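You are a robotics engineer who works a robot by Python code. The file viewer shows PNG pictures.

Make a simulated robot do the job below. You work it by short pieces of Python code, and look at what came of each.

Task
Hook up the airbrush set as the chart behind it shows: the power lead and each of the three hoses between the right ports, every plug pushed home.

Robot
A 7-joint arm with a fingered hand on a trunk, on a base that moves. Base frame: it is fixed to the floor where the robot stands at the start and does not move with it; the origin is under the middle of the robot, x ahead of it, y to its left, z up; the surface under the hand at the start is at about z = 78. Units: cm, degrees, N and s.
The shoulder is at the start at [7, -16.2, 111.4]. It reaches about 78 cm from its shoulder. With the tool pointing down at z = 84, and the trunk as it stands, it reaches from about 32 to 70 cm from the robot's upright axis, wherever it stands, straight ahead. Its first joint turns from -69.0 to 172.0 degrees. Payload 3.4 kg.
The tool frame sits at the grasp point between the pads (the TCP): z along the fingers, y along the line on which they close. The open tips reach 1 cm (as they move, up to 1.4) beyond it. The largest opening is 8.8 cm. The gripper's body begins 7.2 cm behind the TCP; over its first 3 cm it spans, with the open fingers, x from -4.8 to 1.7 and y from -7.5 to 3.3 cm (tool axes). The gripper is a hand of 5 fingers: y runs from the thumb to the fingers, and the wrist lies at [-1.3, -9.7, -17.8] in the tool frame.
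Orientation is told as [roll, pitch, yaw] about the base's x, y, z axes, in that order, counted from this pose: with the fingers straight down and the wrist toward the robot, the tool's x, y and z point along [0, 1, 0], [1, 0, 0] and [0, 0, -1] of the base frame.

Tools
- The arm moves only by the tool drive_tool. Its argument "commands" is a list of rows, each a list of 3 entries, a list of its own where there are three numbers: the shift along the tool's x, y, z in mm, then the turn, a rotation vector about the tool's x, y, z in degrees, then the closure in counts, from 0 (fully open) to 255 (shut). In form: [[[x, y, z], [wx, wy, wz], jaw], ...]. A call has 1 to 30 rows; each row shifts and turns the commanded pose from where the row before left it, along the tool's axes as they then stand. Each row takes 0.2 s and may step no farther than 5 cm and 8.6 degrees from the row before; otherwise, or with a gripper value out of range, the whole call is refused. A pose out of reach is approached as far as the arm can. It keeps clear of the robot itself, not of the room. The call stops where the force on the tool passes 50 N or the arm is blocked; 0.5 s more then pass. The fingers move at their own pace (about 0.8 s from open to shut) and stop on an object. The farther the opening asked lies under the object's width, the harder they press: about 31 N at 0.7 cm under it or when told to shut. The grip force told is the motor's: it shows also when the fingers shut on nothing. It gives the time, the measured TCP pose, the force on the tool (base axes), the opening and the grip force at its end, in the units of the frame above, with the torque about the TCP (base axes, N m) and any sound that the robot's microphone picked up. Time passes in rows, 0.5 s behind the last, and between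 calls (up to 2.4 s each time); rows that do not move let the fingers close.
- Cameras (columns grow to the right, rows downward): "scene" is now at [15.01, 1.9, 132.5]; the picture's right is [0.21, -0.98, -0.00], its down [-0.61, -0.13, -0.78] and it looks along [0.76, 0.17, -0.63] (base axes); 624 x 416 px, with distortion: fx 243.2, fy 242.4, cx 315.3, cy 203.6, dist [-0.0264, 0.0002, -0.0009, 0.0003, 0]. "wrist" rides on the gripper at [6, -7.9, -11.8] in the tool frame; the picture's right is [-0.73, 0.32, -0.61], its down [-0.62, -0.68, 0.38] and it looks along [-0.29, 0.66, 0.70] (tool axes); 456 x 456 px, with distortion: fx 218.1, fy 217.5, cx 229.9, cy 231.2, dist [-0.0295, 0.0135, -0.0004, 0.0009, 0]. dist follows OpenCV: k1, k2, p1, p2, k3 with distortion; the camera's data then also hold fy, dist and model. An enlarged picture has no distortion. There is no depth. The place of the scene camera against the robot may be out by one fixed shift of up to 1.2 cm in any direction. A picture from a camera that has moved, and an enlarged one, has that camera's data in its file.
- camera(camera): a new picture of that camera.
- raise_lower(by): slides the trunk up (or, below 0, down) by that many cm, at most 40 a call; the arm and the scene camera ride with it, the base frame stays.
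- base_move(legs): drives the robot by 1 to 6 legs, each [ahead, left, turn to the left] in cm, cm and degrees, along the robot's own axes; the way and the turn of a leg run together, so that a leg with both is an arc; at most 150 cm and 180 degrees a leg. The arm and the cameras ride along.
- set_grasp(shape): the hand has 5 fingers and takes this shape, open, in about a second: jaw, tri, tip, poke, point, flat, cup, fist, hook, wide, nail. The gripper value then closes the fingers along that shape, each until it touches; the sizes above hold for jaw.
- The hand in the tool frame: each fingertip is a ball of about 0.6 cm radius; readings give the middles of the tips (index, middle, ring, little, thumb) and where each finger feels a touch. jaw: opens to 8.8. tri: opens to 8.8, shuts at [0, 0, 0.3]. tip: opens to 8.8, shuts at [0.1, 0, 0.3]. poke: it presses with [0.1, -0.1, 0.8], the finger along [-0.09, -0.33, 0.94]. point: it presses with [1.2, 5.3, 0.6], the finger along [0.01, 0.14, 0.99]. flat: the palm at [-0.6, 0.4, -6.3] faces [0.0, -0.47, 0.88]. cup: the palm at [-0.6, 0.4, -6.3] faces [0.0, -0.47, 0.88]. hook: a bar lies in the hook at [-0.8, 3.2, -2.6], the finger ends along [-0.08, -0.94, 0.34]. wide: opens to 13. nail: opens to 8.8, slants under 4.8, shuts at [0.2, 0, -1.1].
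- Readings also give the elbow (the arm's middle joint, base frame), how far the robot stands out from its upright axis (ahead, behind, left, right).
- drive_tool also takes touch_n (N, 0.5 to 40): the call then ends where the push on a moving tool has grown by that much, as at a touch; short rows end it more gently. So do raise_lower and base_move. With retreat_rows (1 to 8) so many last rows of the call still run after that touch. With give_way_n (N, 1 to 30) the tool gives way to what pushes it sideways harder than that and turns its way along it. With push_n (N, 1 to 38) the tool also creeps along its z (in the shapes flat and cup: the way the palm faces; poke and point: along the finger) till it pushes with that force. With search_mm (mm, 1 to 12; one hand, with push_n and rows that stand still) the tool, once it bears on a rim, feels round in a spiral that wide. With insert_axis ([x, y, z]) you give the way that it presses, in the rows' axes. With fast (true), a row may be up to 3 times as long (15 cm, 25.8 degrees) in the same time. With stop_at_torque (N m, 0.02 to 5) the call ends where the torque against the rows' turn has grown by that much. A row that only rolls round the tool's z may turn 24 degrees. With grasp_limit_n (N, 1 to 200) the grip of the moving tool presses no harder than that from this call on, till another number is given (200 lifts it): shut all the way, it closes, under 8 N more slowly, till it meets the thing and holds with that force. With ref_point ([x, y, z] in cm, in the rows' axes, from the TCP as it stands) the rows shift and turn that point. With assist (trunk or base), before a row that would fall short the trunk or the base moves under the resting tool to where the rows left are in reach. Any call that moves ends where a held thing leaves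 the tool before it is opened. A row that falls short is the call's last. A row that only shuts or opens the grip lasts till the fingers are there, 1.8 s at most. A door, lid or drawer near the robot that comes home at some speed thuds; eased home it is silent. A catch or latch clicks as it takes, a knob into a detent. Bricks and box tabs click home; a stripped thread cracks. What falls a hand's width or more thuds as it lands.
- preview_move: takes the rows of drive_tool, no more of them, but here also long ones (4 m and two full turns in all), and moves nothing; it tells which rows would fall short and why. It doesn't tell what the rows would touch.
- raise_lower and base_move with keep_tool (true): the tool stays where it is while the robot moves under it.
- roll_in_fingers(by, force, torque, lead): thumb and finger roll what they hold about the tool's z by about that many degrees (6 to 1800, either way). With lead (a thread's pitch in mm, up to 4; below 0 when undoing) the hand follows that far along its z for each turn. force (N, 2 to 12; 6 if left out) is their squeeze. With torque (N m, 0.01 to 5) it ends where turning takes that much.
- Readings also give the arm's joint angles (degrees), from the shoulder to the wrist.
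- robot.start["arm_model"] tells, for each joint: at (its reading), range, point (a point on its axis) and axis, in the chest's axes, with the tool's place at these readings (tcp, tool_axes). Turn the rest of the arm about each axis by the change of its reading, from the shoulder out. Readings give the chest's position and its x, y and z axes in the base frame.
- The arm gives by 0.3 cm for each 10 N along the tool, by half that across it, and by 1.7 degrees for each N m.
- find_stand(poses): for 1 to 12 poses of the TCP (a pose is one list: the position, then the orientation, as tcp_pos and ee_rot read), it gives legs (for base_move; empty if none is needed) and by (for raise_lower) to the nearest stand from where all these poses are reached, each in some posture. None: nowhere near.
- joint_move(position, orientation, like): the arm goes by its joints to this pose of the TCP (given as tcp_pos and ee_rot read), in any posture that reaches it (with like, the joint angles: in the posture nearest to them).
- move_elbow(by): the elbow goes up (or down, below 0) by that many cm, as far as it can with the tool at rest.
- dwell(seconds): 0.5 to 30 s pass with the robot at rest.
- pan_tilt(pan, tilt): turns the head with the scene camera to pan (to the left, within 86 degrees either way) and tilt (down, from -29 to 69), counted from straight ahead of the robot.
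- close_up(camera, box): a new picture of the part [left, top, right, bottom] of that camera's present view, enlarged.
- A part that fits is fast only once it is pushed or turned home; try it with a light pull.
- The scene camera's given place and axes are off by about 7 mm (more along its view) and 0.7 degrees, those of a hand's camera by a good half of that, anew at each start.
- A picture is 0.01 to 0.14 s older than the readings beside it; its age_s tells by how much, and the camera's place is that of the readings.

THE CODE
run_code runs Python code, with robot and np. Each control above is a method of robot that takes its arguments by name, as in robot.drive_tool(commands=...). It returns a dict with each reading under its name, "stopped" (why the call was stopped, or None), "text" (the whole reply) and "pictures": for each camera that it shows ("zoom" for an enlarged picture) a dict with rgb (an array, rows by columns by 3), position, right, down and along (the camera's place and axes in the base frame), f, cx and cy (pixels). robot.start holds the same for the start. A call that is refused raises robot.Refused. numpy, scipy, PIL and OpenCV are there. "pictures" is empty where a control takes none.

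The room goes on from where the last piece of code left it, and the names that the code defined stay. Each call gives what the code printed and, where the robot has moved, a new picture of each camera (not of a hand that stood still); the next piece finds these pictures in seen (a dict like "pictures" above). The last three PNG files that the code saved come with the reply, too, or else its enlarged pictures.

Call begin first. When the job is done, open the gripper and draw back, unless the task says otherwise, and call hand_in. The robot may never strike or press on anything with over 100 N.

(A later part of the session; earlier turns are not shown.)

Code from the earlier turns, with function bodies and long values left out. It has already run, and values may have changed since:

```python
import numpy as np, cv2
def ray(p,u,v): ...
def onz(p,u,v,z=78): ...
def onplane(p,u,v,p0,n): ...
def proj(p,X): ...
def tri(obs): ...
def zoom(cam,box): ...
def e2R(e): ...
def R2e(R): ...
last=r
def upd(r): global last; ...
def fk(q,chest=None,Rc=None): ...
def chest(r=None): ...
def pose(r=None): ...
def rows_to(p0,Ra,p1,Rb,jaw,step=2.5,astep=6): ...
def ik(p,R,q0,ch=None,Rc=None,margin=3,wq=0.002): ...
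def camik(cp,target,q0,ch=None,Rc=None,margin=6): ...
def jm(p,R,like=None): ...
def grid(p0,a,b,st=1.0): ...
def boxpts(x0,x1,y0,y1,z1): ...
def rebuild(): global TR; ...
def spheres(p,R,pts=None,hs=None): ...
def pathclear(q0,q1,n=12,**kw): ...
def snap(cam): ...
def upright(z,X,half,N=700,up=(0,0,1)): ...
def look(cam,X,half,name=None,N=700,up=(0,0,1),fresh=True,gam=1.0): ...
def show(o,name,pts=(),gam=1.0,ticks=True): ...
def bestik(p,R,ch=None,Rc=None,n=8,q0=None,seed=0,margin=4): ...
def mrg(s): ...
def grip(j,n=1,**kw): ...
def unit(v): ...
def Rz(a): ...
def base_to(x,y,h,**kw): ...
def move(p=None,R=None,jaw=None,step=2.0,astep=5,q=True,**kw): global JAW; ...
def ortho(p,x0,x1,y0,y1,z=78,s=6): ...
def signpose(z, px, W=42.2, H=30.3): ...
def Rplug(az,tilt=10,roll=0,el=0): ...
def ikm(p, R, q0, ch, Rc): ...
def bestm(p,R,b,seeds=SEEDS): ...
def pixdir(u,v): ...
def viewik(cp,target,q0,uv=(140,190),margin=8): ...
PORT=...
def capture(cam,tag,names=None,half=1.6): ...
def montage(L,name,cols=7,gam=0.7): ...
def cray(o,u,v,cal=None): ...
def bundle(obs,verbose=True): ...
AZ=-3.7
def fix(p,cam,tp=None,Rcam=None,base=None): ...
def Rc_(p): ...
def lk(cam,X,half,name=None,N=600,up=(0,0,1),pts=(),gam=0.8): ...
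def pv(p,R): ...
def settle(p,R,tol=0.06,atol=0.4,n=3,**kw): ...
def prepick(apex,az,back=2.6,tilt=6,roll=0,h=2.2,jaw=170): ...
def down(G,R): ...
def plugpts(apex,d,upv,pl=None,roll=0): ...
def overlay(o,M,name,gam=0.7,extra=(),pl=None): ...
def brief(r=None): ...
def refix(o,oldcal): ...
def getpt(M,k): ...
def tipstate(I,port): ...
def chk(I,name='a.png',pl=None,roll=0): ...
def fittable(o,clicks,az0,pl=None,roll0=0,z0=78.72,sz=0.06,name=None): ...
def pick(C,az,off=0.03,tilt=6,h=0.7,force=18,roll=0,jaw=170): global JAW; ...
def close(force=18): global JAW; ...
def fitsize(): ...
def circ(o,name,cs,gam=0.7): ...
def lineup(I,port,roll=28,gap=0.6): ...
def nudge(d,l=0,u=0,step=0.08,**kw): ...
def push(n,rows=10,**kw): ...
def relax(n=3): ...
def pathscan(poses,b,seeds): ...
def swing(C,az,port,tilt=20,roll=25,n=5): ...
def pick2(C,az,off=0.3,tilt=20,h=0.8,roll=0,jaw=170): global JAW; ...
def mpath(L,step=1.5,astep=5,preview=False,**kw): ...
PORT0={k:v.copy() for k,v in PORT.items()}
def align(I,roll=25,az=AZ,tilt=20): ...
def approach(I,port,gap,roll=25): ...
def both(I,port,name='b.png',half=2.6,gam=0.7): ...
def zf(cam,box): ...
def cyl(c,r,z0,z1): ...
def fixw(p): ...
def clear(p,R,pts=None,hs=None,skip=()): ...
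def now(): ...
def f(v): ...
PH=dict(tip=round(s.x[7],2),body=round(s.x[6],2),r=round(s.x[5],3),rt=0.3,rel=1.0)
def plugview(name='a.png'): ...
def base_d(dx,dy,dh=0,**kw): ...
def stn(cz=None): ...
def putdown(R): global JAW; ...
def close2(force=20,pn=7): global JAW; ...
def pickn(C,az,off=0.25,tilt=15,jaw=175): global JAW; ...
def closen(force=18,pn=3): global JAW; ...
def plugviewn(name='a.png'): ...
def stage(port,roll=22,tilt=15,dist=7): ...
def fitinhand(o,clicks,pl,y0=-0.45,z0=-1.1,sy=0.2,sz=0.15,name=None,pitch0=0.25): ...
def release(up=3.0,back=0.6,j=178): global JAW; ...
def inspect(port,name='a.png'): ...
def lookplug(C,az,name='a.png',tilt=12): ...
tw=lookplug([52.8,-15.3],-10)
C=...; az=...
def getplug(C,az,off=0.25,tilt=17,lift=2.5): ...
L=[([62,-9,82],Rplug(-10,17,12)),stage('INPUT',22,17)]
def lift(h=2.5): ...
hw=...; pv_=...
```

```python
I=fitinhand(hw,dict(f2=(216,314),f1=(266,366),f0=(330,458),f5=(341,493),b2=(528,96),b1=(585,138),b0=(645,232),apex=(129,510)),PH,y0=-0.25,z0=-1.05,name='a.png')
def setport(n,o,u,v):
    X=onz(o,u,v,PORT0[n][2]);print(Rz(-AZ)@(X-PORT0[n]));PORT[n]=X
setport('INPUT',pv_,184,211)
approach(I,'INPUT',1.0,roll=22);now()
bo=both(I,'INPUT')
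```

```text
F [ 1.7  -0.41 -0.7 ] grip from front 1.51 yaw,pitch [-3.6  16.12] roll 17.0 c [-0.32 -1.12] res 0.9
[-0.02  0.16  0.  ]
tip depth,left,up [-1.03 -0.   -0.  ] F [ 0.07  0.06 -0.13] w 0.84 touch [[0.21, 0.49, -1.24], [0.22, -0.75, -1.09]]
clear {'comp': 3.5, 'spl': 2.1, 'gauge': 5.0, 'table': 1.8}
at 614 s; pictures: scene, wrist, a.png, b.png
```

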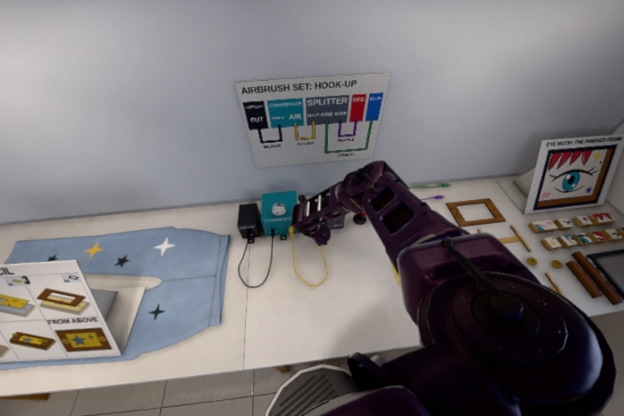

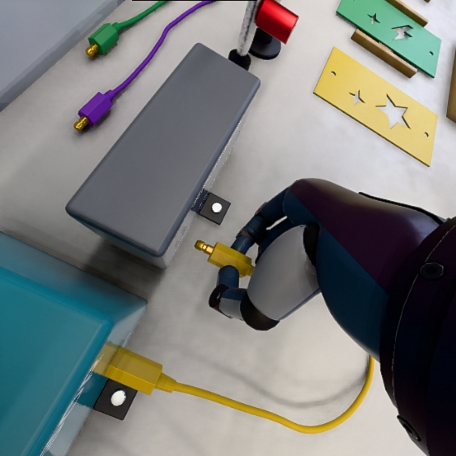

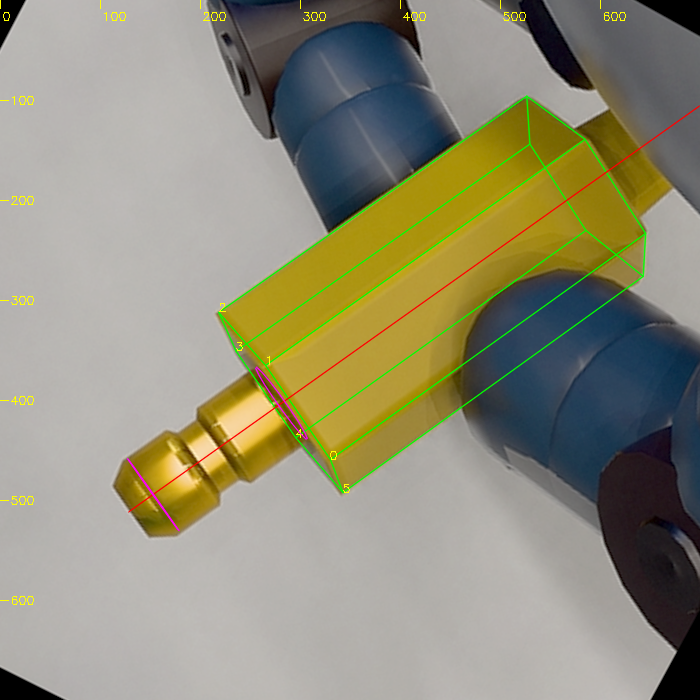

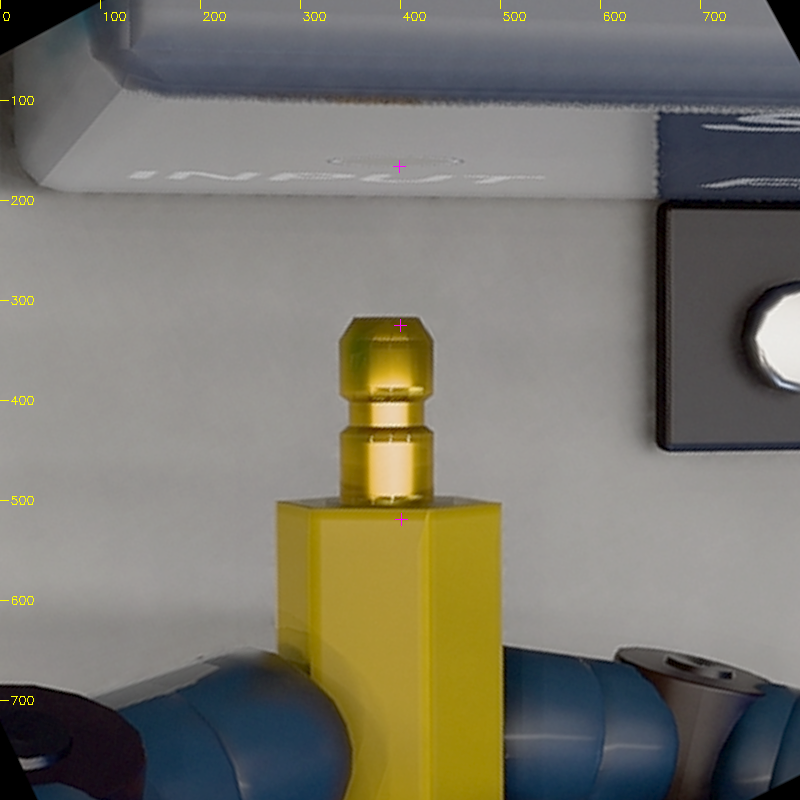

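```python
nudge(0.75,-0.06,0.0,step=0.2);tipstate(I,'INPUT')
nudge(1.0,step=0.07,touch_n=3);tipstate(I,'INPUT')
bo=both(I,'INPUT')
```

```text
tip depth,left,up [-0.38 -0.09 -0.  ] F [-0.3  -0.29 -0.05] w 0.84 touch [[0.27, 0.49, -1.2], [0.18, -0.81, -1.1]]
stopped in row 14: the force on the tool changed by as much as was ask
tip depth,left,up [ 0.47 -0.07 -0.02] F [-1.41  0.42 -0.36] w 0.77 touch [[0.24, 0.56, -1.19], [0.17, -0.85, -1.1]]
at 619 s; pictures: scene, wrist, b.png
```

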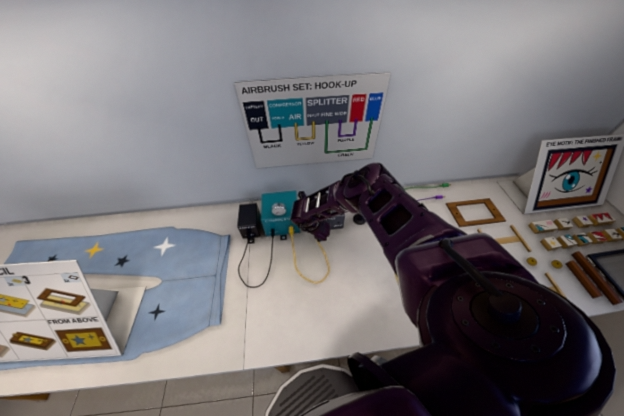

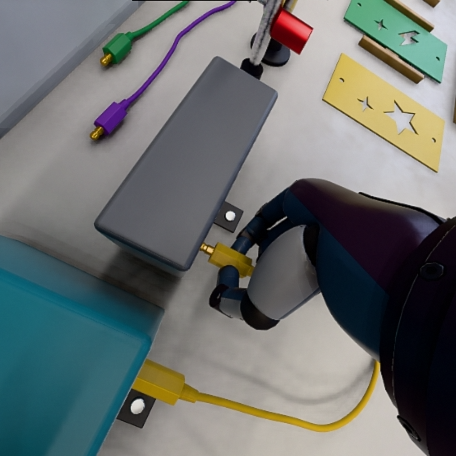

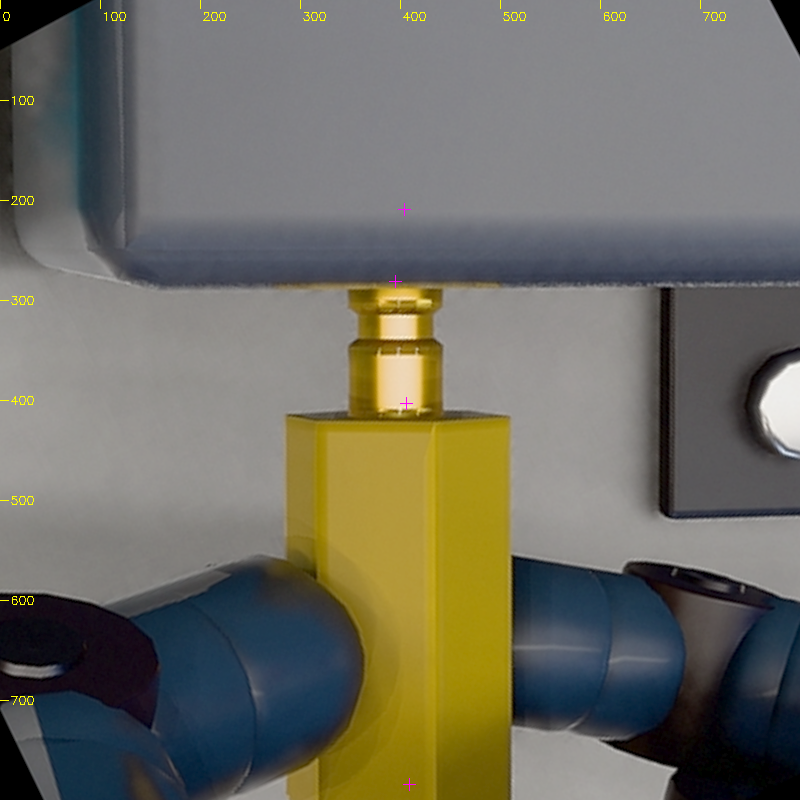

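```python
def home(I,port):
    grip(255,n=2,grasp_limit_n=21)
    r=push(12,rows=8);tipstate(I,port);h=r.get('heard')
    both(I,port,'a.png')
    F=Rz(-AZ)@np.array(r['mean force'])
    r=push(17,rows=10);tipstate(I,port);h=h or r.get('heard')
    both(I,port,'b.png');return h
h=home(I,'INPUT');print(h)
```

```text
tip depth,left,up [ 0.94 -0.14 -0.02] F [-6.51 -0.53 -0.74] w 0.73 touch [[0.31, 0.64, -1.12], [0.09, -0.68, -1.23]]
    heard : snap
tip depth,left,up [ 1.54 -0.08 -0.03] F [-13.08  -0.1   -0.46] w 0.71 touch [[0.31, 0.53, -1.08], [0.1, -0.69, -1.17]]
snap
at 624 s; pictures: scene, wrist, a.png, b.png
```

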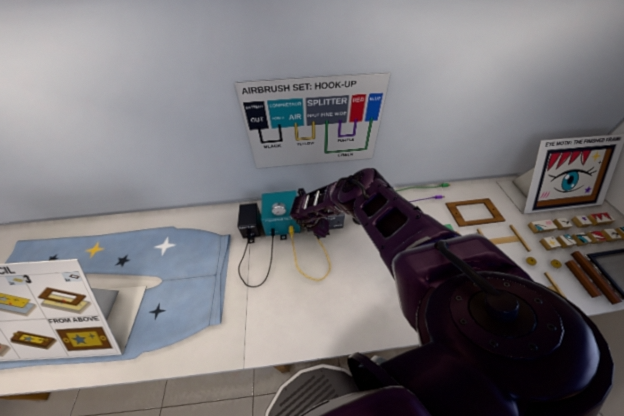

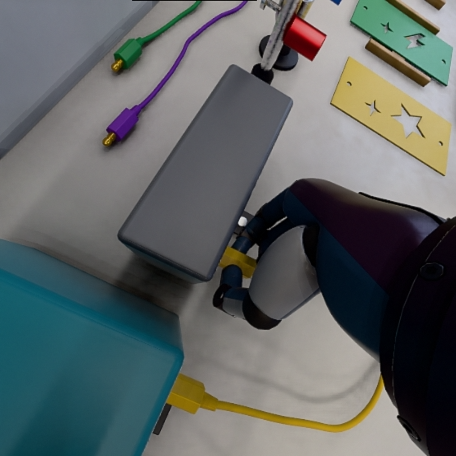

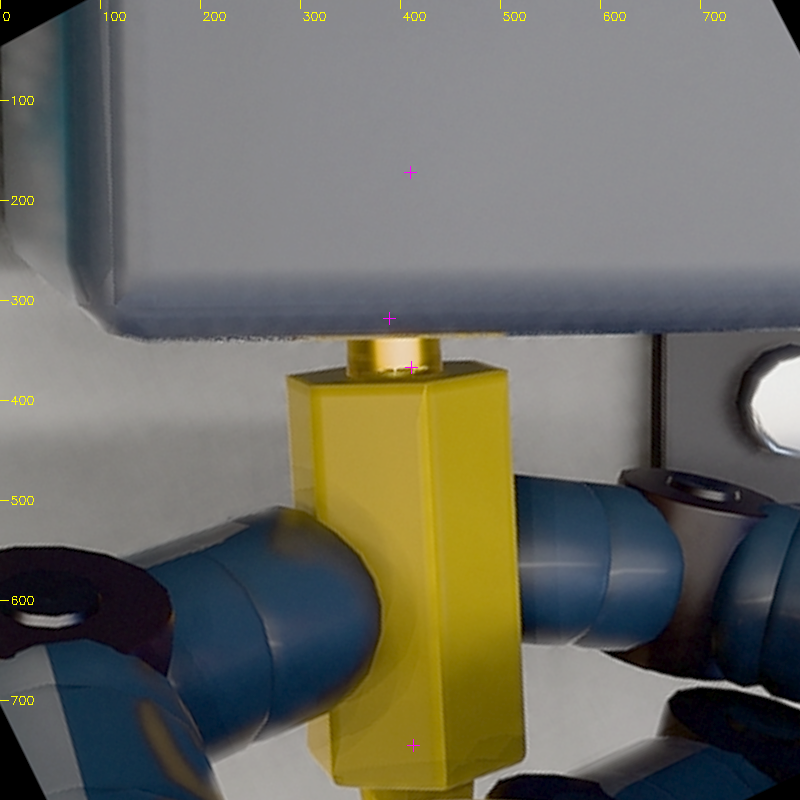

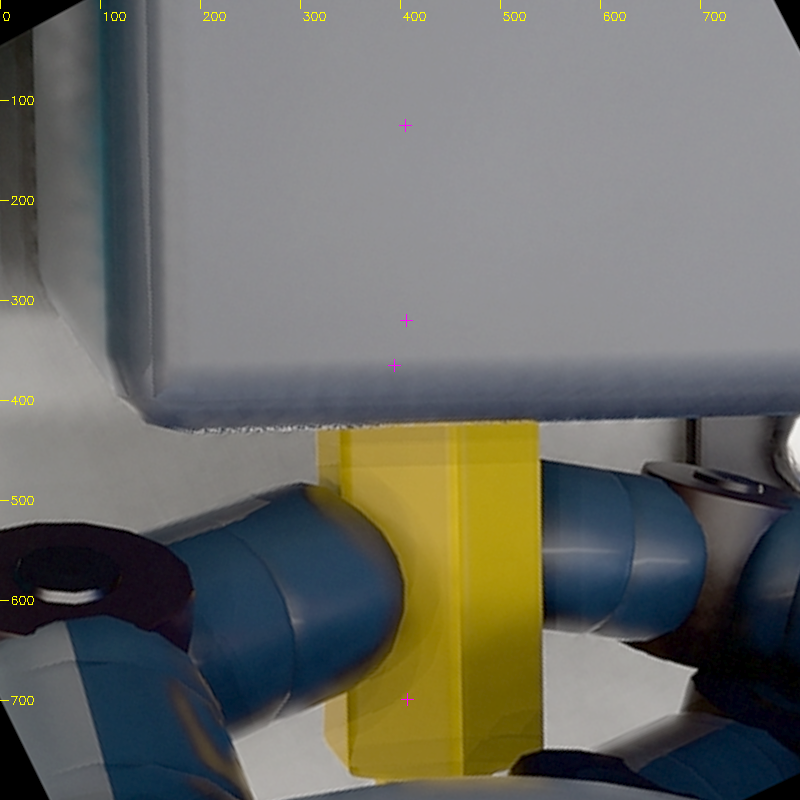

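```python
relax();release(up=3.5,back=0.5);vw=inspect('INPUT')
p,R=pose();move(p+[-3,0,17],Rplug(10,20,25),step=2);now()
o=lk('wrist',[92,-20,78.6],14,'b.png',up=(1,0,0),N=800)
```

```text
relaxed [-2.0, 0.79, -0.44]
t 637.2 tcp [72.59, -4.99, 101.7] rot [19.8, 25.0, -80.4] F [0.3, 0.3, 0.1] w 2.66 ff 0.1 stop None
   q [92.4, 63.3, -121.3, 113.6, -122.4, 71.1, -3.1] elb [57.27, -26.22, 133.07] base [18.37, 2.6, 25.3] chz 133.86
   err [-0.09 -0.16 -0.06] 0.4 None
clear {}
at 637 s; pictures: scene, wrist, a.png, b.png
```

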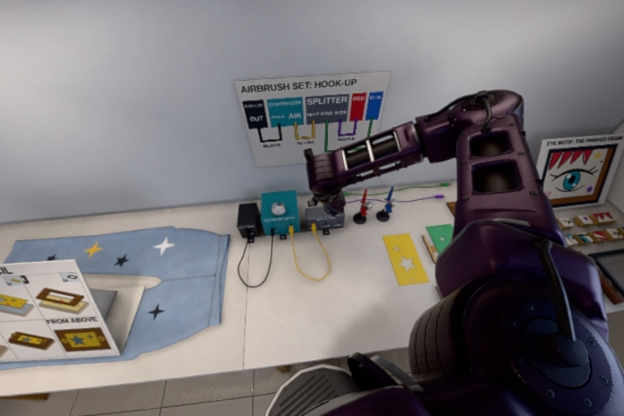

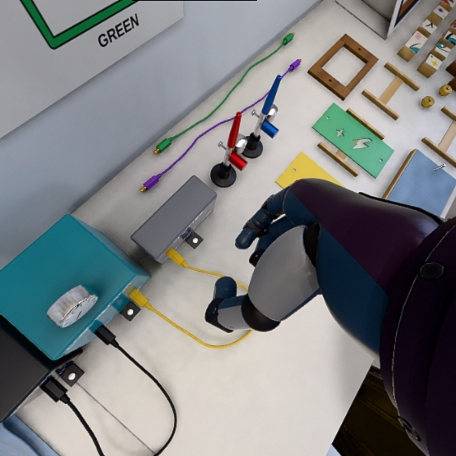

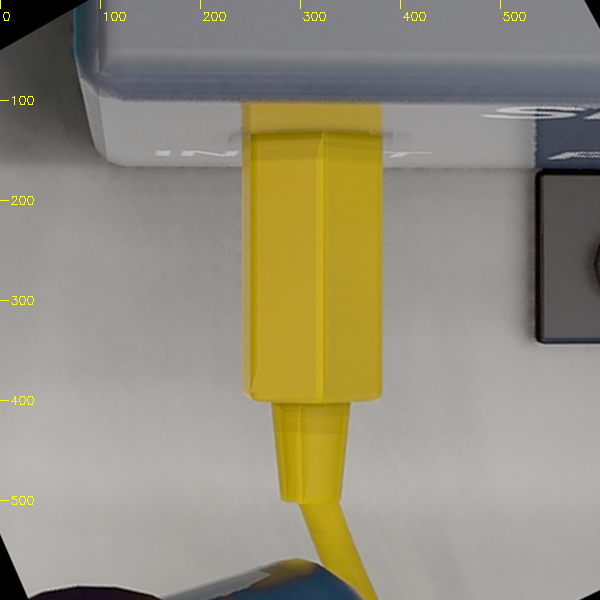

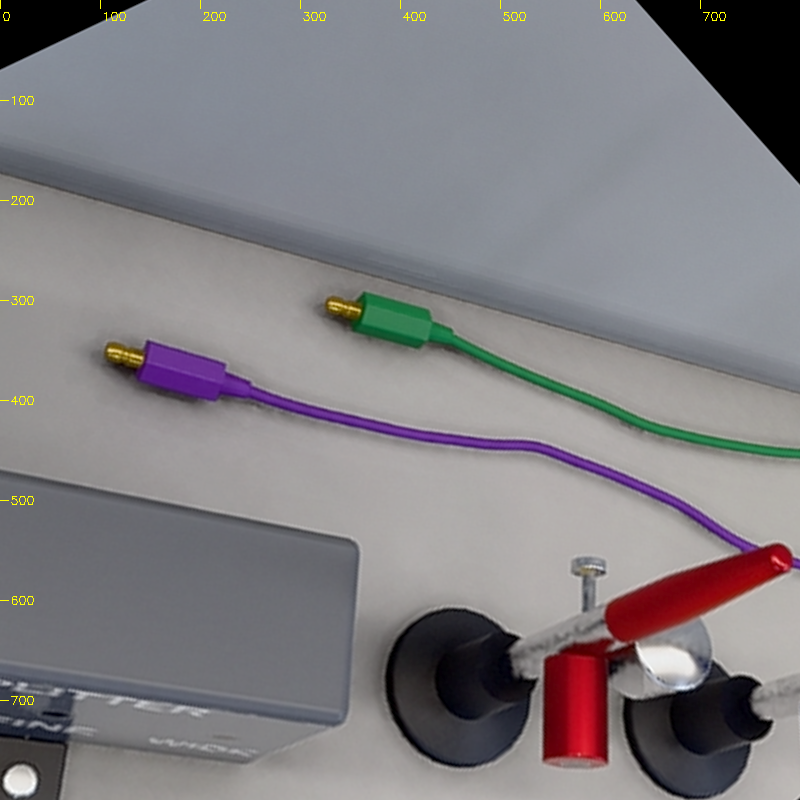

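```python
p,R=pose();mpath([([72,-8,104],Rplug(45,15,5))],step=2)
base_to(19.5,-48,25)
r=upd(robot.pan_tilt(pan=-35,tilt=45))
Rk=Rplug(88,0,-30);print(R2e(Rk))
for cz in (112,120,128):
    print(cz,bestm([93.5,-64,79.3],Rk,stn(cz),[[70,60,-110,70,-120,30,-100],[70,60,-110,70,60,-30,80]]),bestm([89,-64,77.6],Rplug(88,-5,0),stn(cz),[[70,60,-110,70,-120,30,-100],[70,60,-110,70,60,-30,80]]))
```

```text
t 639.6 tcp [72.02, -7.78, 103.89] rot [15.1, 5.1, -44.8] F [-0.6, -0.2, 0.7] w 2.66 ff 0.2 stop None
   q [97.4, 67.9, -128.0, 121.6, -139.8, 75.6, -35.0] elb [55.72, -27.93, 134.64] base [18.37, 2.6, 25.3] chz 134.46
t 642.8 tcp [72.84, -56.85, 103.86] rot [15.1, 4.9, -44.3] F [-0.1, -0.1, -0.7] w 2.66 ff 0.0 stop None
   q [97.4, 67.8, -128.0, 121.6, -139.8, 75.7, -34.9] elb [57.01, -77.32, 134.44] base [18.89, -46.92, 25.7] chz 134.38
[ -0. -30.  -2.]
112 [(46, array([  66.,   62., -101.,   71.,   -9.,  -35.,  117.]))] [(39, array([  77.,   60., -107.,   69., -125.,   40., -120.])), (39, array([  74.,   61., -101.,   69.,   53.,  -42.,   59.]))]
120 [(41, array([ 51.,  51., -91.,  52., -26., -29., 131.]))] [(35, array([  69.,   51., -112.,   53., -125.,   28., -115.])), (35, array([  69.,   51., -112.,   53.,   55.,  -28.,   65.]))]
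128 [] []
at 644 s; pictures: scene, wrist
```

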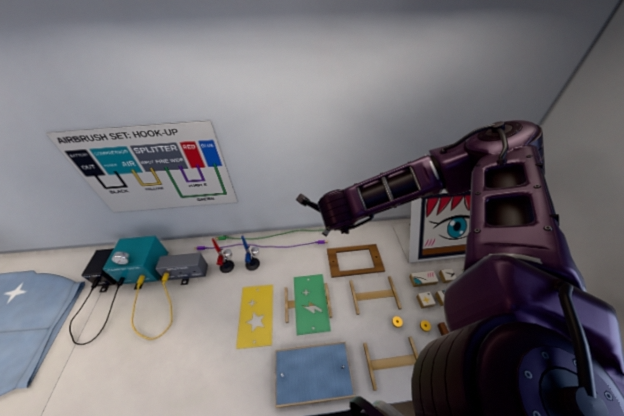

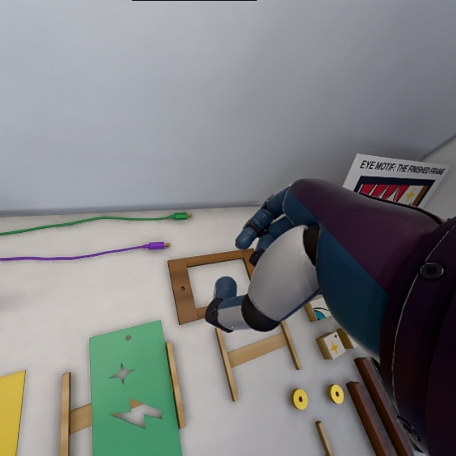

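```python
q=np.array(last['joint angles']);P=np.array([80,-64,106.])
o_=bestm(P,Rk,stn(),[[70,70,-110,90,-9,-35,117]]);s=o_[0][1];print(o_,pathclear(q,s,n=30))
print(np.array([fk(q+(s-q)*a,*chest())[0] for a in np.linspace(0,1,7)]))
jm(P,Rk,s)
r=upd(robot.set_grasp(shape='poke'));print(r['fingertips'],r['grip_width'])
r=upd(robot.raise_lower(by=-17));brief();now()
o=lk('scene',pose()[0],10,'a.png')
```

```text
[(23, array([ 44.,  82., -78., 114., -11., -58., 110.]))] {'wall': 11.9}
[[ 72.72 -56.85 104.03]
 [ 67.35 -49.92 101.61]
 [ 65.97 -44.53 103.84]
 [ 69.12 -42.95 107.27]
 [ 74.62 -46.12 109.19]
 [ 79.41 -53.6  108.7 ]
 [ 80.77 -63.91 106.46]]
t 647.0 tcp [79.79, -64.1, 106.03] rot [-0.1, -29.9, -2.0] F [0.0, -0.5, 0.1] w 2.66 ff 0.1 stop None
   q [43.9, 82.7, -78.9, 115.8, -10.7, -59.0, 109.9] elb [50.44, -83.35, 129.96] base [18.88, -46.92, 25.7] chz 134.39
[[0.21, 0.29, 0.26], [-0.76, -0.29, -3.51], [-2.11, -0.61, -4.2], [-3.29, -0.74, -4.53], [1.06, 0.05, -3.14]] 0.0
t 651.2 tcp [79.91, -63.99, 89.11] rot [0.1, -30.0, -2.1] F [1.0, 0.2, 0.7] w 0.0 ff 0.0 stop None
   q [41.0, 82.7, -75.6, 115.8, -10.5, -58.8, 109.3] elb [49.9, -83.5, 112.73] base [18.88, -46.92, 25.7] chz 117.49
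clear {'table': 9.5}
at 651 s; pictures: scene, wrist, a.png
```

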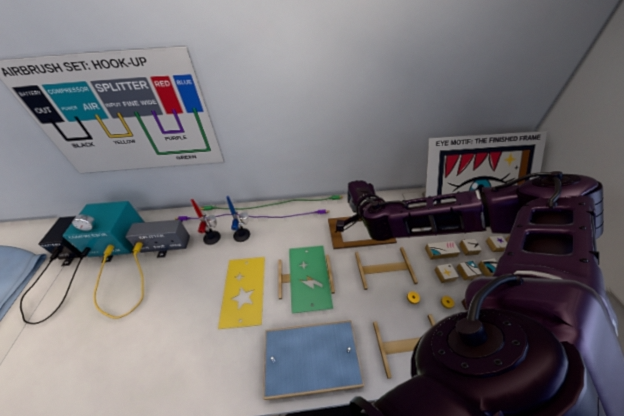

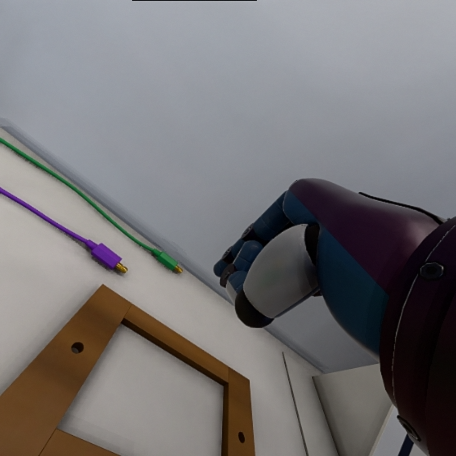

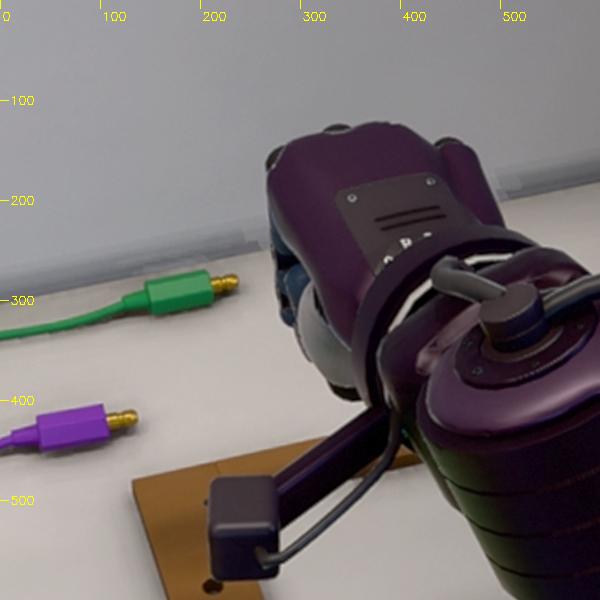

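```python
JAW=255
def tipw(i=0):
    p,R=pose();return p+R@(np.array(last['fingertips'][i])+[-0.05,-0.2,0.1])
move([89,-66.5,83],Rk,step=1.2,touch_n=3);upd(robot.dwell(seconds=0.5));print(last['fingertips'])
tw=lk('wrist',[92.3,-63.8,78.65],4.5,'a.png',up=(0,0,1),N=700)
o=lk('scene',[92.3,-63.8,79.5],6,'b.png')
```

```text
t 656.2 tcp [89.05, -66.59, 82.83] rot [0.1, -29.9, -2.2] F [0.2, -0.5, 0.4] w 0.0 ff 0.0 stop None
   q [41.2, 68.9, -73.6, 82.8, -15.2, -38.9, 111.6] elb [53.12, -79.05, 107.42] base [18.88, -46.91, 25.7] chz 117.49
   err [ 0.05 -0.09 -0.17] 0.2 None
[[0.3, -0.28, 0.06], [-0.67, -0.34, -4.05], [-2.1, -0.63, -4.72], [-3.11, -0.68, -5.11], [0.5, -0.49, -3.42]]
at 657 s; pictures: scene, wrist, a.png, b.png
```

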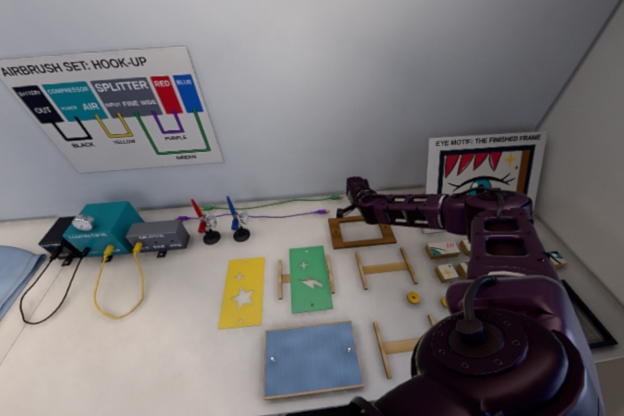

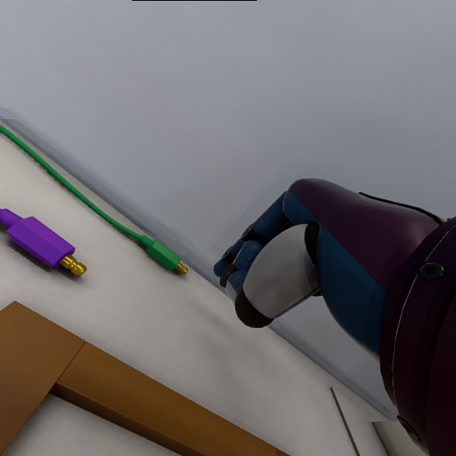

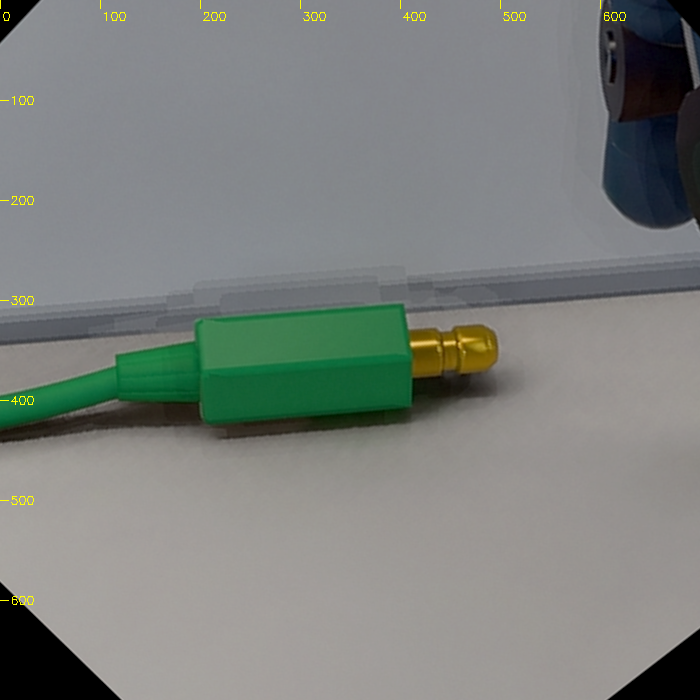

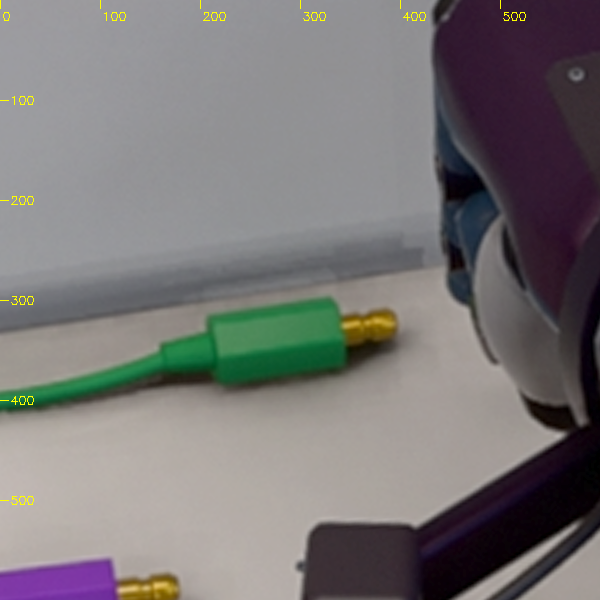

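```python
Cg=onz(tw,305,363,78.68);print(Cg,onz(o,277,341,78.68),'edge',onz(tw,600,297,78),onz(o,420,268,78))
r=grip(0);JAW=0;print(r['fingertips'])
off=Rk@(np.array(r['fingertips'][0])+[-0.05,-0.2,0.1])
T0=np.array([Cg[0]+1.35,Cg[1]+0.2,80.6])
move(T0-off+[-1,0,0.5],Rk,step=1,touch_n=3,q=False)
move(T0-off,Rk,step=0.2,touch_n=2.5)
r=move(T0-off+[0,0,-1.75],Rk,step=0.12,touch_n=2.5);upd(robot.dwell(seconds=0.5));brief();print(tipw())
tw=lk('wrist',Cg,4.5,'a.png',up=(0,0,1),N=700)
```

```text
[ 92.06 -63.17  78.68] [ 92.09 -63.27  78.68] edge [ 93.95 -67.87  78.  ] [ 94.06 -66.9   78.  ]
[[0.3, -0.28, 0.06], [-0.67, -0.34, -4.05], [-2.1, -0.63, -4.72], [-3.11, -0.68, -5.11], [0.5, -0.49, -3.42]]
t 666.4 tcp [92.88, -63.32, 81.45] rot [0.0, -29.9, -2.1] F [-0.3, -0.1, 0.1] w 0.0 ff 0.1 stop stopped in row 4: the force on the tool changed by as much as was asked; the commanded pose now lies on the row's line, as far along as the tool got
   q [45.1, 58.6, -72.7, 68.9, -13.7, -34.7, 106.7] elb [55.7, -74.69, 104.84] base [18.88, -46.91, 25.7] chz 117.35
    touch : [None, [-1.07, 3.24, -2.24], None, None, None]
   err [-0.85 -0.09  0.47] 0.1 stopped in row 4: the force on the tool changed by as much as was asked; the commanded pose now lies on the row's line, as far along as the tool got
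t 667.6 tcp [93.12, -63.33, 81.18] rot [0.1, -29.9, -2.1] F [-3.4, 0.2, -0.4] w 0.0 ff 0.2 stop stopped in row 4: the force on the tool changed by as much as was asked; the commanded pose now lies on the row's line, as far along as the tool got
   q [44.9, 58.2, -72.5, 68.4, -14.1, -34.5, 106.9] elb [55.77, -74.82, 104.95] base [18.88, -46.91, 25.7] chz 117.35
    touch : [None, [-0.93, 3.32, -2.2], None, None, None]
   err [-0.61 -0.1   1.95] 0.1 stopped in row 4: the force on the tool changed by as much as was asked; the commanded pose now lies on the row's line, as far along as the tool got
t 668.1 tcp [93.13, -63.33, 81.19] rot [0.2, -29.9, -2.1] F [-3.24, 0.09, -0.61] w 0.0 ff 0.1 stop None
   q [44.9, 58.2, -72.5, 68.3, -14.2, -34.5, 107.0] elb [55.77, -74.82, 104.95] base [18.88, -46.92, 25.7] chz 117.35
    touch : [None, [-1.02, 3.3, -2.21], None, None, None]
[ 92.8  -63.07  80.81]
at 668 s; pictures: scene, wrist, a.png
```

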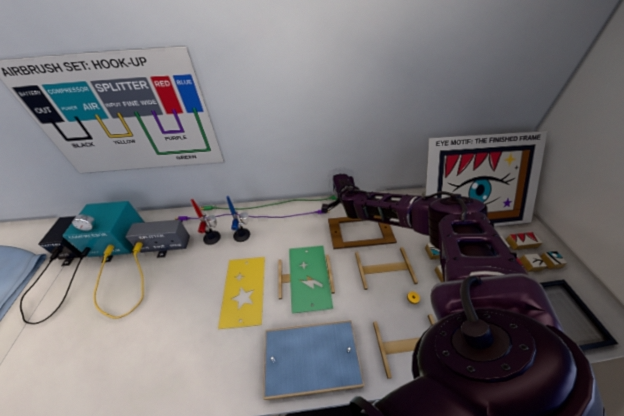

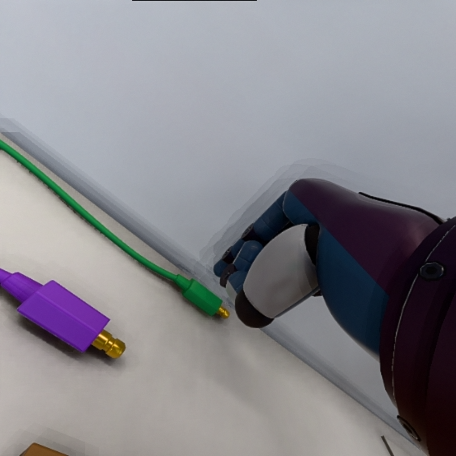

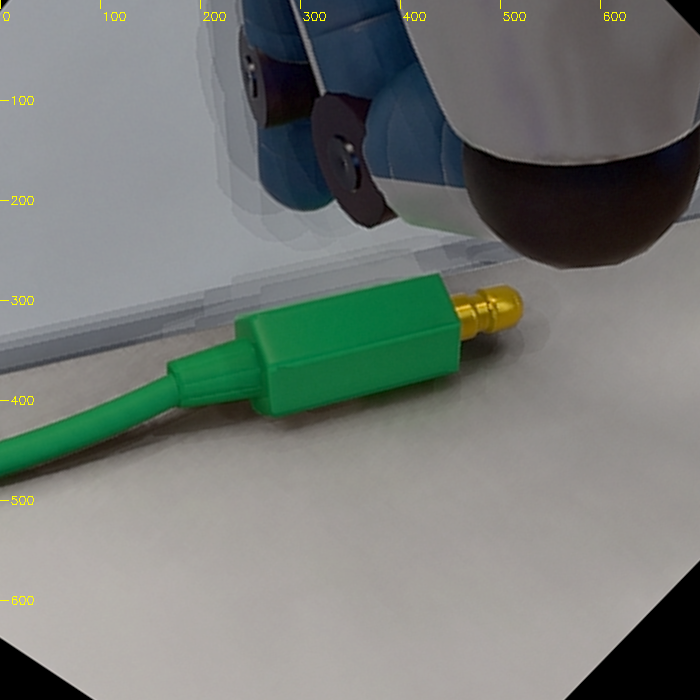

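```python
p,R=pose();move(p+[-5,0,5],R,step=1,q=False)
def wallx(y): return 94.7+0.06*(y+64)
HT=[([0.05,2.6,0.3],0.65),([0,-2.6,0.2],0.75),([0.2,3.3,-1.2],0.8),([0.4,3.8,-3.2],0.85),([0.5,2.5,-6.8],1.2),([0,-3.4,-1.3],0.9),([0,-4,-3.5],1.2),([0,-4,-6],1.7),
 ([-1,2.6,-2.8],0.9),([-2.3,2.4,-3.3],0.9),([-3.6,2,-4.0],0.9),([-2.5,1.6,-7],1.8),([-1.5,-2,-9],3.3),([-1.3,-6.4,-13.4],3.8),([6.1,-9,-12.8],2.0)]
T=np.array([Cg[0]+1.45,Cg[1]+0.2,78.85]);res=[]
for az_ in (0,15,30,45,60):
  for tilt in (30,40,50):
    for roll in (10,20,30):
        R_=Rplug(az_,tilt,roll);P_=T-R_@np.array([0.05,2.6,0.3])
        S=spheres(P_,R_,None,HT)
        w=[wallx(c[1])-c[0]-r_ for c,r_ in S];t=[c[2]-78-r_ for c,r_ in S]
        if min(w[1:])>0.45 and min(t[1:])>0.35:
            o_=bestm(P_,R_,stn(),[[60,50,-90,60,60,-40,130]])
            print(az_,tilt,roll,round(w[0],2),round(min(w[1:]),2),round(min(t[1:]),2),o_)
```

```text
0 30 10 0.6 0.9 1.06 [(20, array([  72.,   35., -109.,   37.,   61.,  -59.,  152.]))]
0 30 20 0.6 0.89 1.1 [(23, array([ 68.,  41., -95.,  43.,  58., -57., 149.]))]
0 30 30 0.6 0.74 0.89 [(27, array([ 67.,  46., -91.,  45.,  67., -51., 145.]))]
0 40 10 0.6 0.91 0.99 [(12, array([ 48.,  35., -48.,  48.,  10., -69., 151.]))]
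0 40 20 0.6 0.9 0.98 [(14, array([ 44.,  37., -39.,  53.,  15., -67., 148.]))]
0 40 30 0.6 0.88 0.78 [(20, array([ 44.,  43., -43.,  55.,  28., -61., 149.]))]
15 30 10 0.6 0.75 1.06 [(26, array([ 67.,  45., -97.,  52.,  47., -55., 145.]))]
15 30 20 0.6 0.69 1.1 [(33, array([  70.,   48., -101.,   51.,   61.,  -48.,  139.]))]
15 30 30 0.6 0.63 0.89 [(35, array([ 65.,  50., -88.,  47.,  71., -46., 125.]))]
15 40 10 0.6 0.97 0.99 [(22, array([ 49.,  46., -65.,  60.,  21., -59., 149.]))]
15 40 20 0.6 0.92 0.98 [(25, array([ 45.,  47., -53.,  60.,  28., -56., 141.]))]
15 40 30 0.6 0.87 0.78 [(33, array([ 49.,  51., -60.,  58.,  45., -48., 139.]))]
30 30 10 0.6 0.46 1.06 [(35, array([ 65.,  51., -94.,  58.,  45., -46., 133.]))]
30 40 10 0.6 0.66 0.99 [(32, array([ 48.,  53., -69.,  64.,  26., -46., 140.]))]
30 40 20 0.6 0.57 0.98 [(35, array([ 59.,  56., -85.,  61.,  47., -36., 137.]))]
30 40 30 0.6 0.49 0.78 [(49, array([ 60.,  56., -86.,  54.,  71., -32., 119.]))]
at 670 s; pictures: scene, wrist
```

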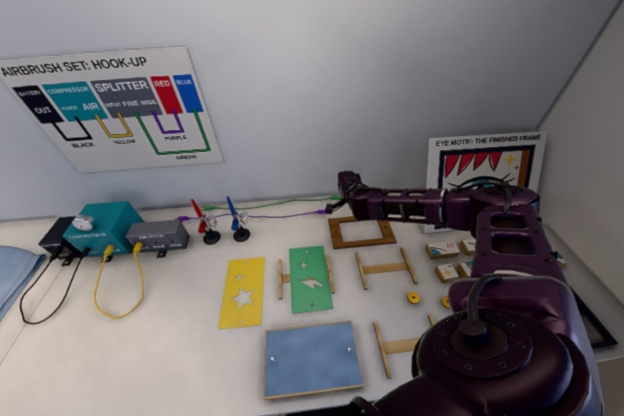

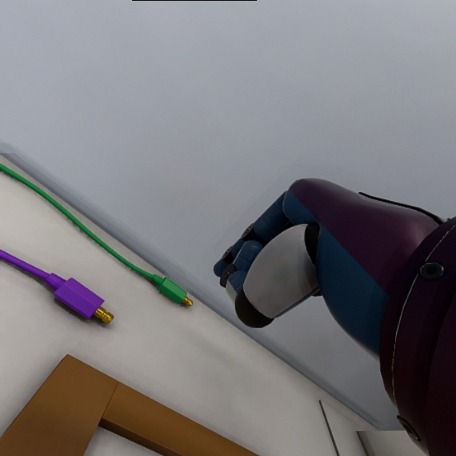

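```python
r=upd(robot.set_grasp(shape='tip'));r=grip(140);JAW=140
R_=Rplug(5,33,20);off=R_@np.array([0.05,2.4,0.4])
L=[(T-off+[-5,0,6],R_)];mpath(L,preview=True);mpath(L,touch_n=3)
mpath([(T-off+[-0.6,0,2.3],R_)],step=0.8,touch_n=3)
mpath([(T-off+[0.05,0,1.2],R_),(T-off+[0.05,0,-0.05],R_)],step=0.15,touch_n=2.5);upd(robot.dwell(seconds=0.5));print(tipw(),last.get('touch'),last['mean force'])
tw=lk('wrist',Cg,3.5,'a.png',up=(1,0,0),N=700)
```

```text
every row is in reach

t 677.3 tcp [88.25, -60.97, 86.1] rot [33.2, 19.9, -84.5] F [0.3, 0.7, -0.5] w 3.96 ff 0.0 stop None
   q [45.5, 55.6, -50.4, 81.9, 33.7, -80.3, 148.8] elb [56.46, -73.68, 104.62] base [18.88, -46.91, 25.7] chz 117.31
t 680.1 tcp [92.53, -60.78, 82.19] rot [33.1, 20.0, -85.0] F [-0.2, 0.4, 0.5] w 3.96 ff 0.1 stop None
   q [49.1, 46.1, -51.2, 60.8, 30.9, -70.4, 141.9] elb [58.33, -68.94, 103.49] base [18.88, -46.91, 25.7] chz 117.39
t 684.6 tcp [93.03, -60.89, 79.82] rot [33.1, 20.0, -85.1] F [-0.4, 0.8, 0.7] w 3.68 ff 0.1 stop None
   q [49.0, 42.9, -51.3, 53.3, 29.8, -65.4, 140.3] elb [58.06, -67.08, 102.81] base [18.88, -46.91, 25.7] chz 117.39
    touch : [[-0.4, 2.59, 1.0], None, None, None, None]
[ 93.4  -62.92  78.67] [[-0.36, 2.77, 0.92], None, None, None, None] [0.19, 0.13, 0.73]
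at 685 s; pictures: scene, wrist, a.png
```

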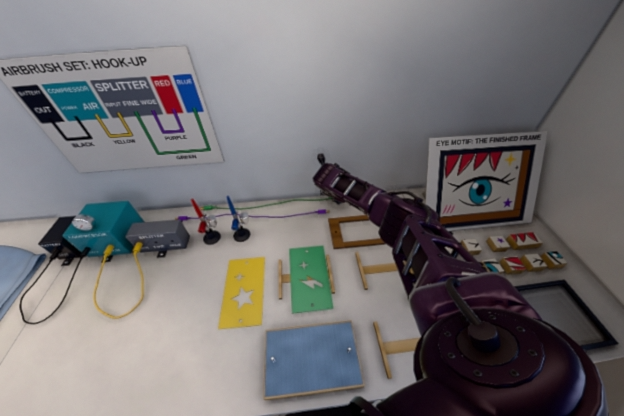

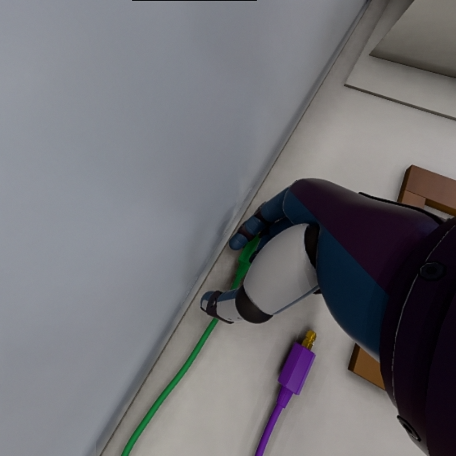

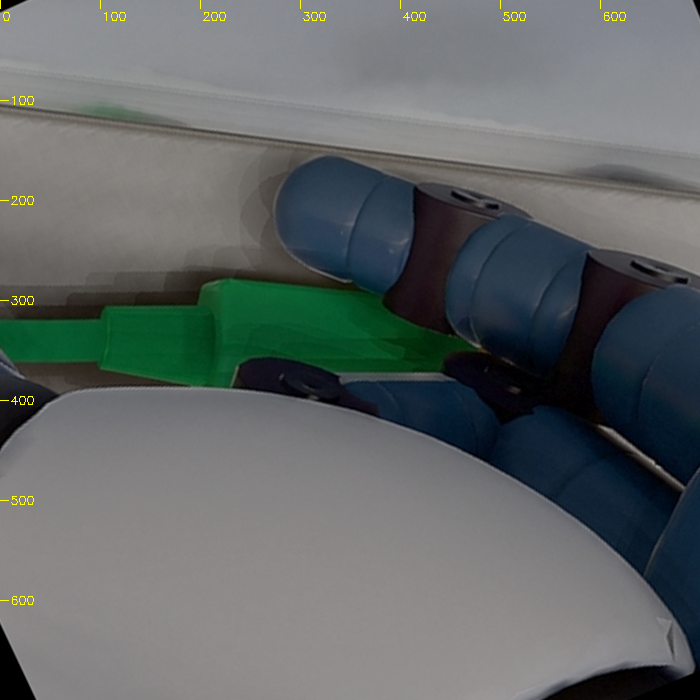

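```python
p,R=pose();move(p+[-3.2,0.1,0.12],R,step=0.25,touch_n=5)
p,R=pose();move(p+[0.2,0,4],R,step=0.6,q=False,touch_n=4)
Rb=Rplug(88,-5,0)
L=[([86.5,-65,85],Rplug(45,15,8)),([87.3,-66.5,82.5],Rb)];mpath(L,preview=True);mpath(L,touch_n=4)
r=upd(robot.set_grasp(shape='nail'));r=grip(178);JAW=178;upd(robot.dwell(seconds=0.5))
tw=lk('wrist',[88.8,-63,78.65],4,'a.png',up=(1,0,0),N=700)
```

```text
t 688.3 tcp [89.86, -60.77, 79.99] rot [33.2, 20.0, -84.9] F [0.1, 0.7, 0.7] w 3.93 ff 0.1 stop None
   q [43.1, 48.3, -50.3, 68.0, 29.0, -71.0, 147.0] elb [56.7, -70.98, 102.33] base [18.88, -46.91, 25.7] chz 117.39
   err [0.01 0.03 0.07] 0.2 None
every row is in reach

t 695.2 tcp [87.28, -66.48, 82.55] rot [-4.9, 0.1, -2.1] F [0.1, 0.5, 0.8] w 3.93 ff 0.1 stop None
   q [49.3, 65.3, -64.9, 75.3, 44.8, -49.6, 50.5] elb [55.32, -77.47, 107.96] base [18.88, -46.91, 25.7] chz 117.34
at 699 s; pictures: scene, wrist, a.png
```

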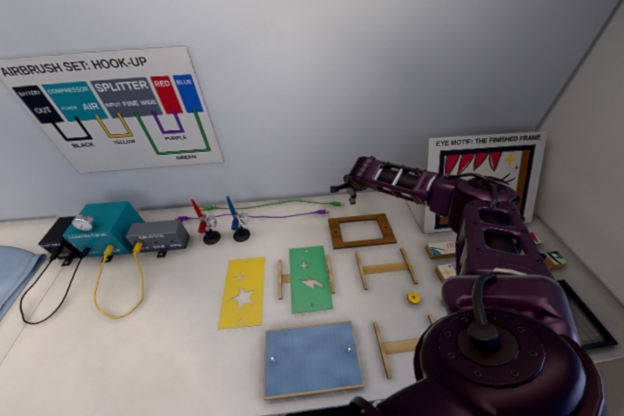

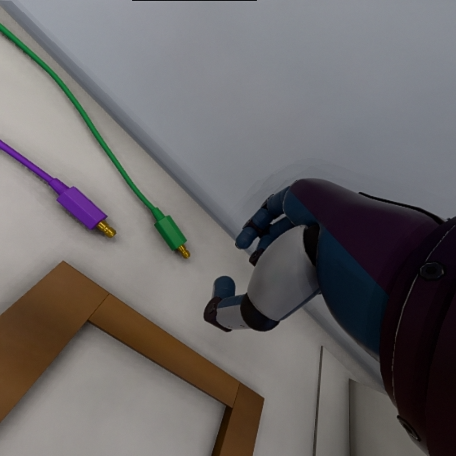

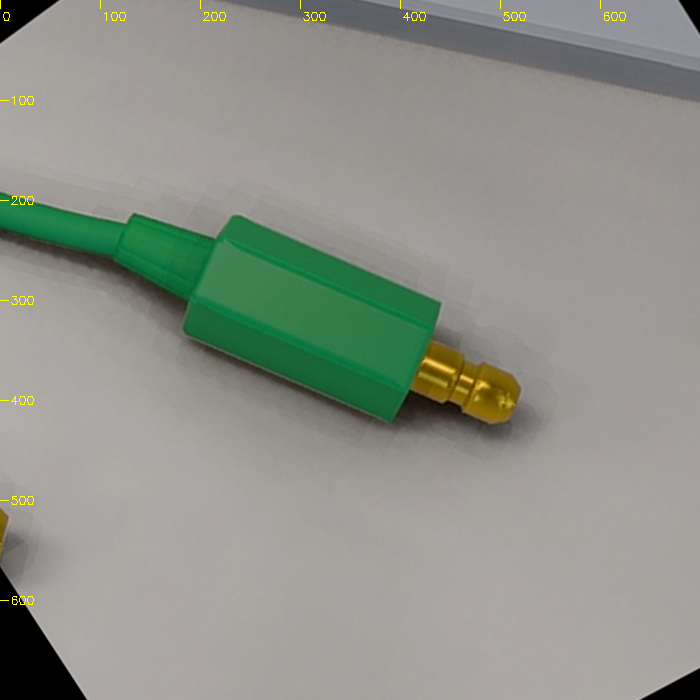

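```python
def simple(o,ap,en,z=78.65,pl=PH):
    A=onz(o,*ap,z);E=onz(o,*en,z);d=unit(A-E);C=(A-d*(pl['tip']+pl['body']/2)+E+d*(pl['rel']+pl['body']/2))/2
    az=np.degrees(np.arctan2(d[1],d[0]));print(C,az,np.linalg.norm(A-E));return C,az
C,az=simple(tw,(517,403),(122,238))
G,R=pickn(C,az+180,off=-0.1,tilt=-4,jaw=180)
tw=lk('wrist',C,3.0,'b.png',up=-R[:,2],N=700)
ok=closen();plugviewn('a.png');
```

```text
[ 89.18 -62.53  78.65] -108.45620658415241 4.918621029645621
   err [ 0.1  -0.03  0.62] 0.5 stopped in row 20: the force on the tool changed by as much as was asked; the commanded pose now lies on the row's line, as far along as the tool got
down [ 89.48 -62.72  77.64] err (along,left,up) [-0.01 -0.15  0.08] [0.15, 0.37, 1.21] [[0.47, 1.6, -0.39], None, None, None, None]
[89.33, -62.65, 77.51] 1.27 6.1 [1.12, -0.41, 2.79] [[0.4, 0.73, -0.85], None, None, None, [0.2, -0.91, -1.1]]
[89.38, -62.5, 77.46] 0.86 17.9 [-0.05, -0.02, 1.36] [[0.3, 0.78, -1.16], [-0.69, -0.32, -4.79], [-2.13, -0.44, -5.44], [-3.06, -0.47, -5.84], [0.2, -1.19, -1.16]] [[0.18, 0.54, -1.11], None, None, None, [0.19, -0.87, -1.15]]
at 710 s; pictures: scene, wrist, b.png, a.png
```

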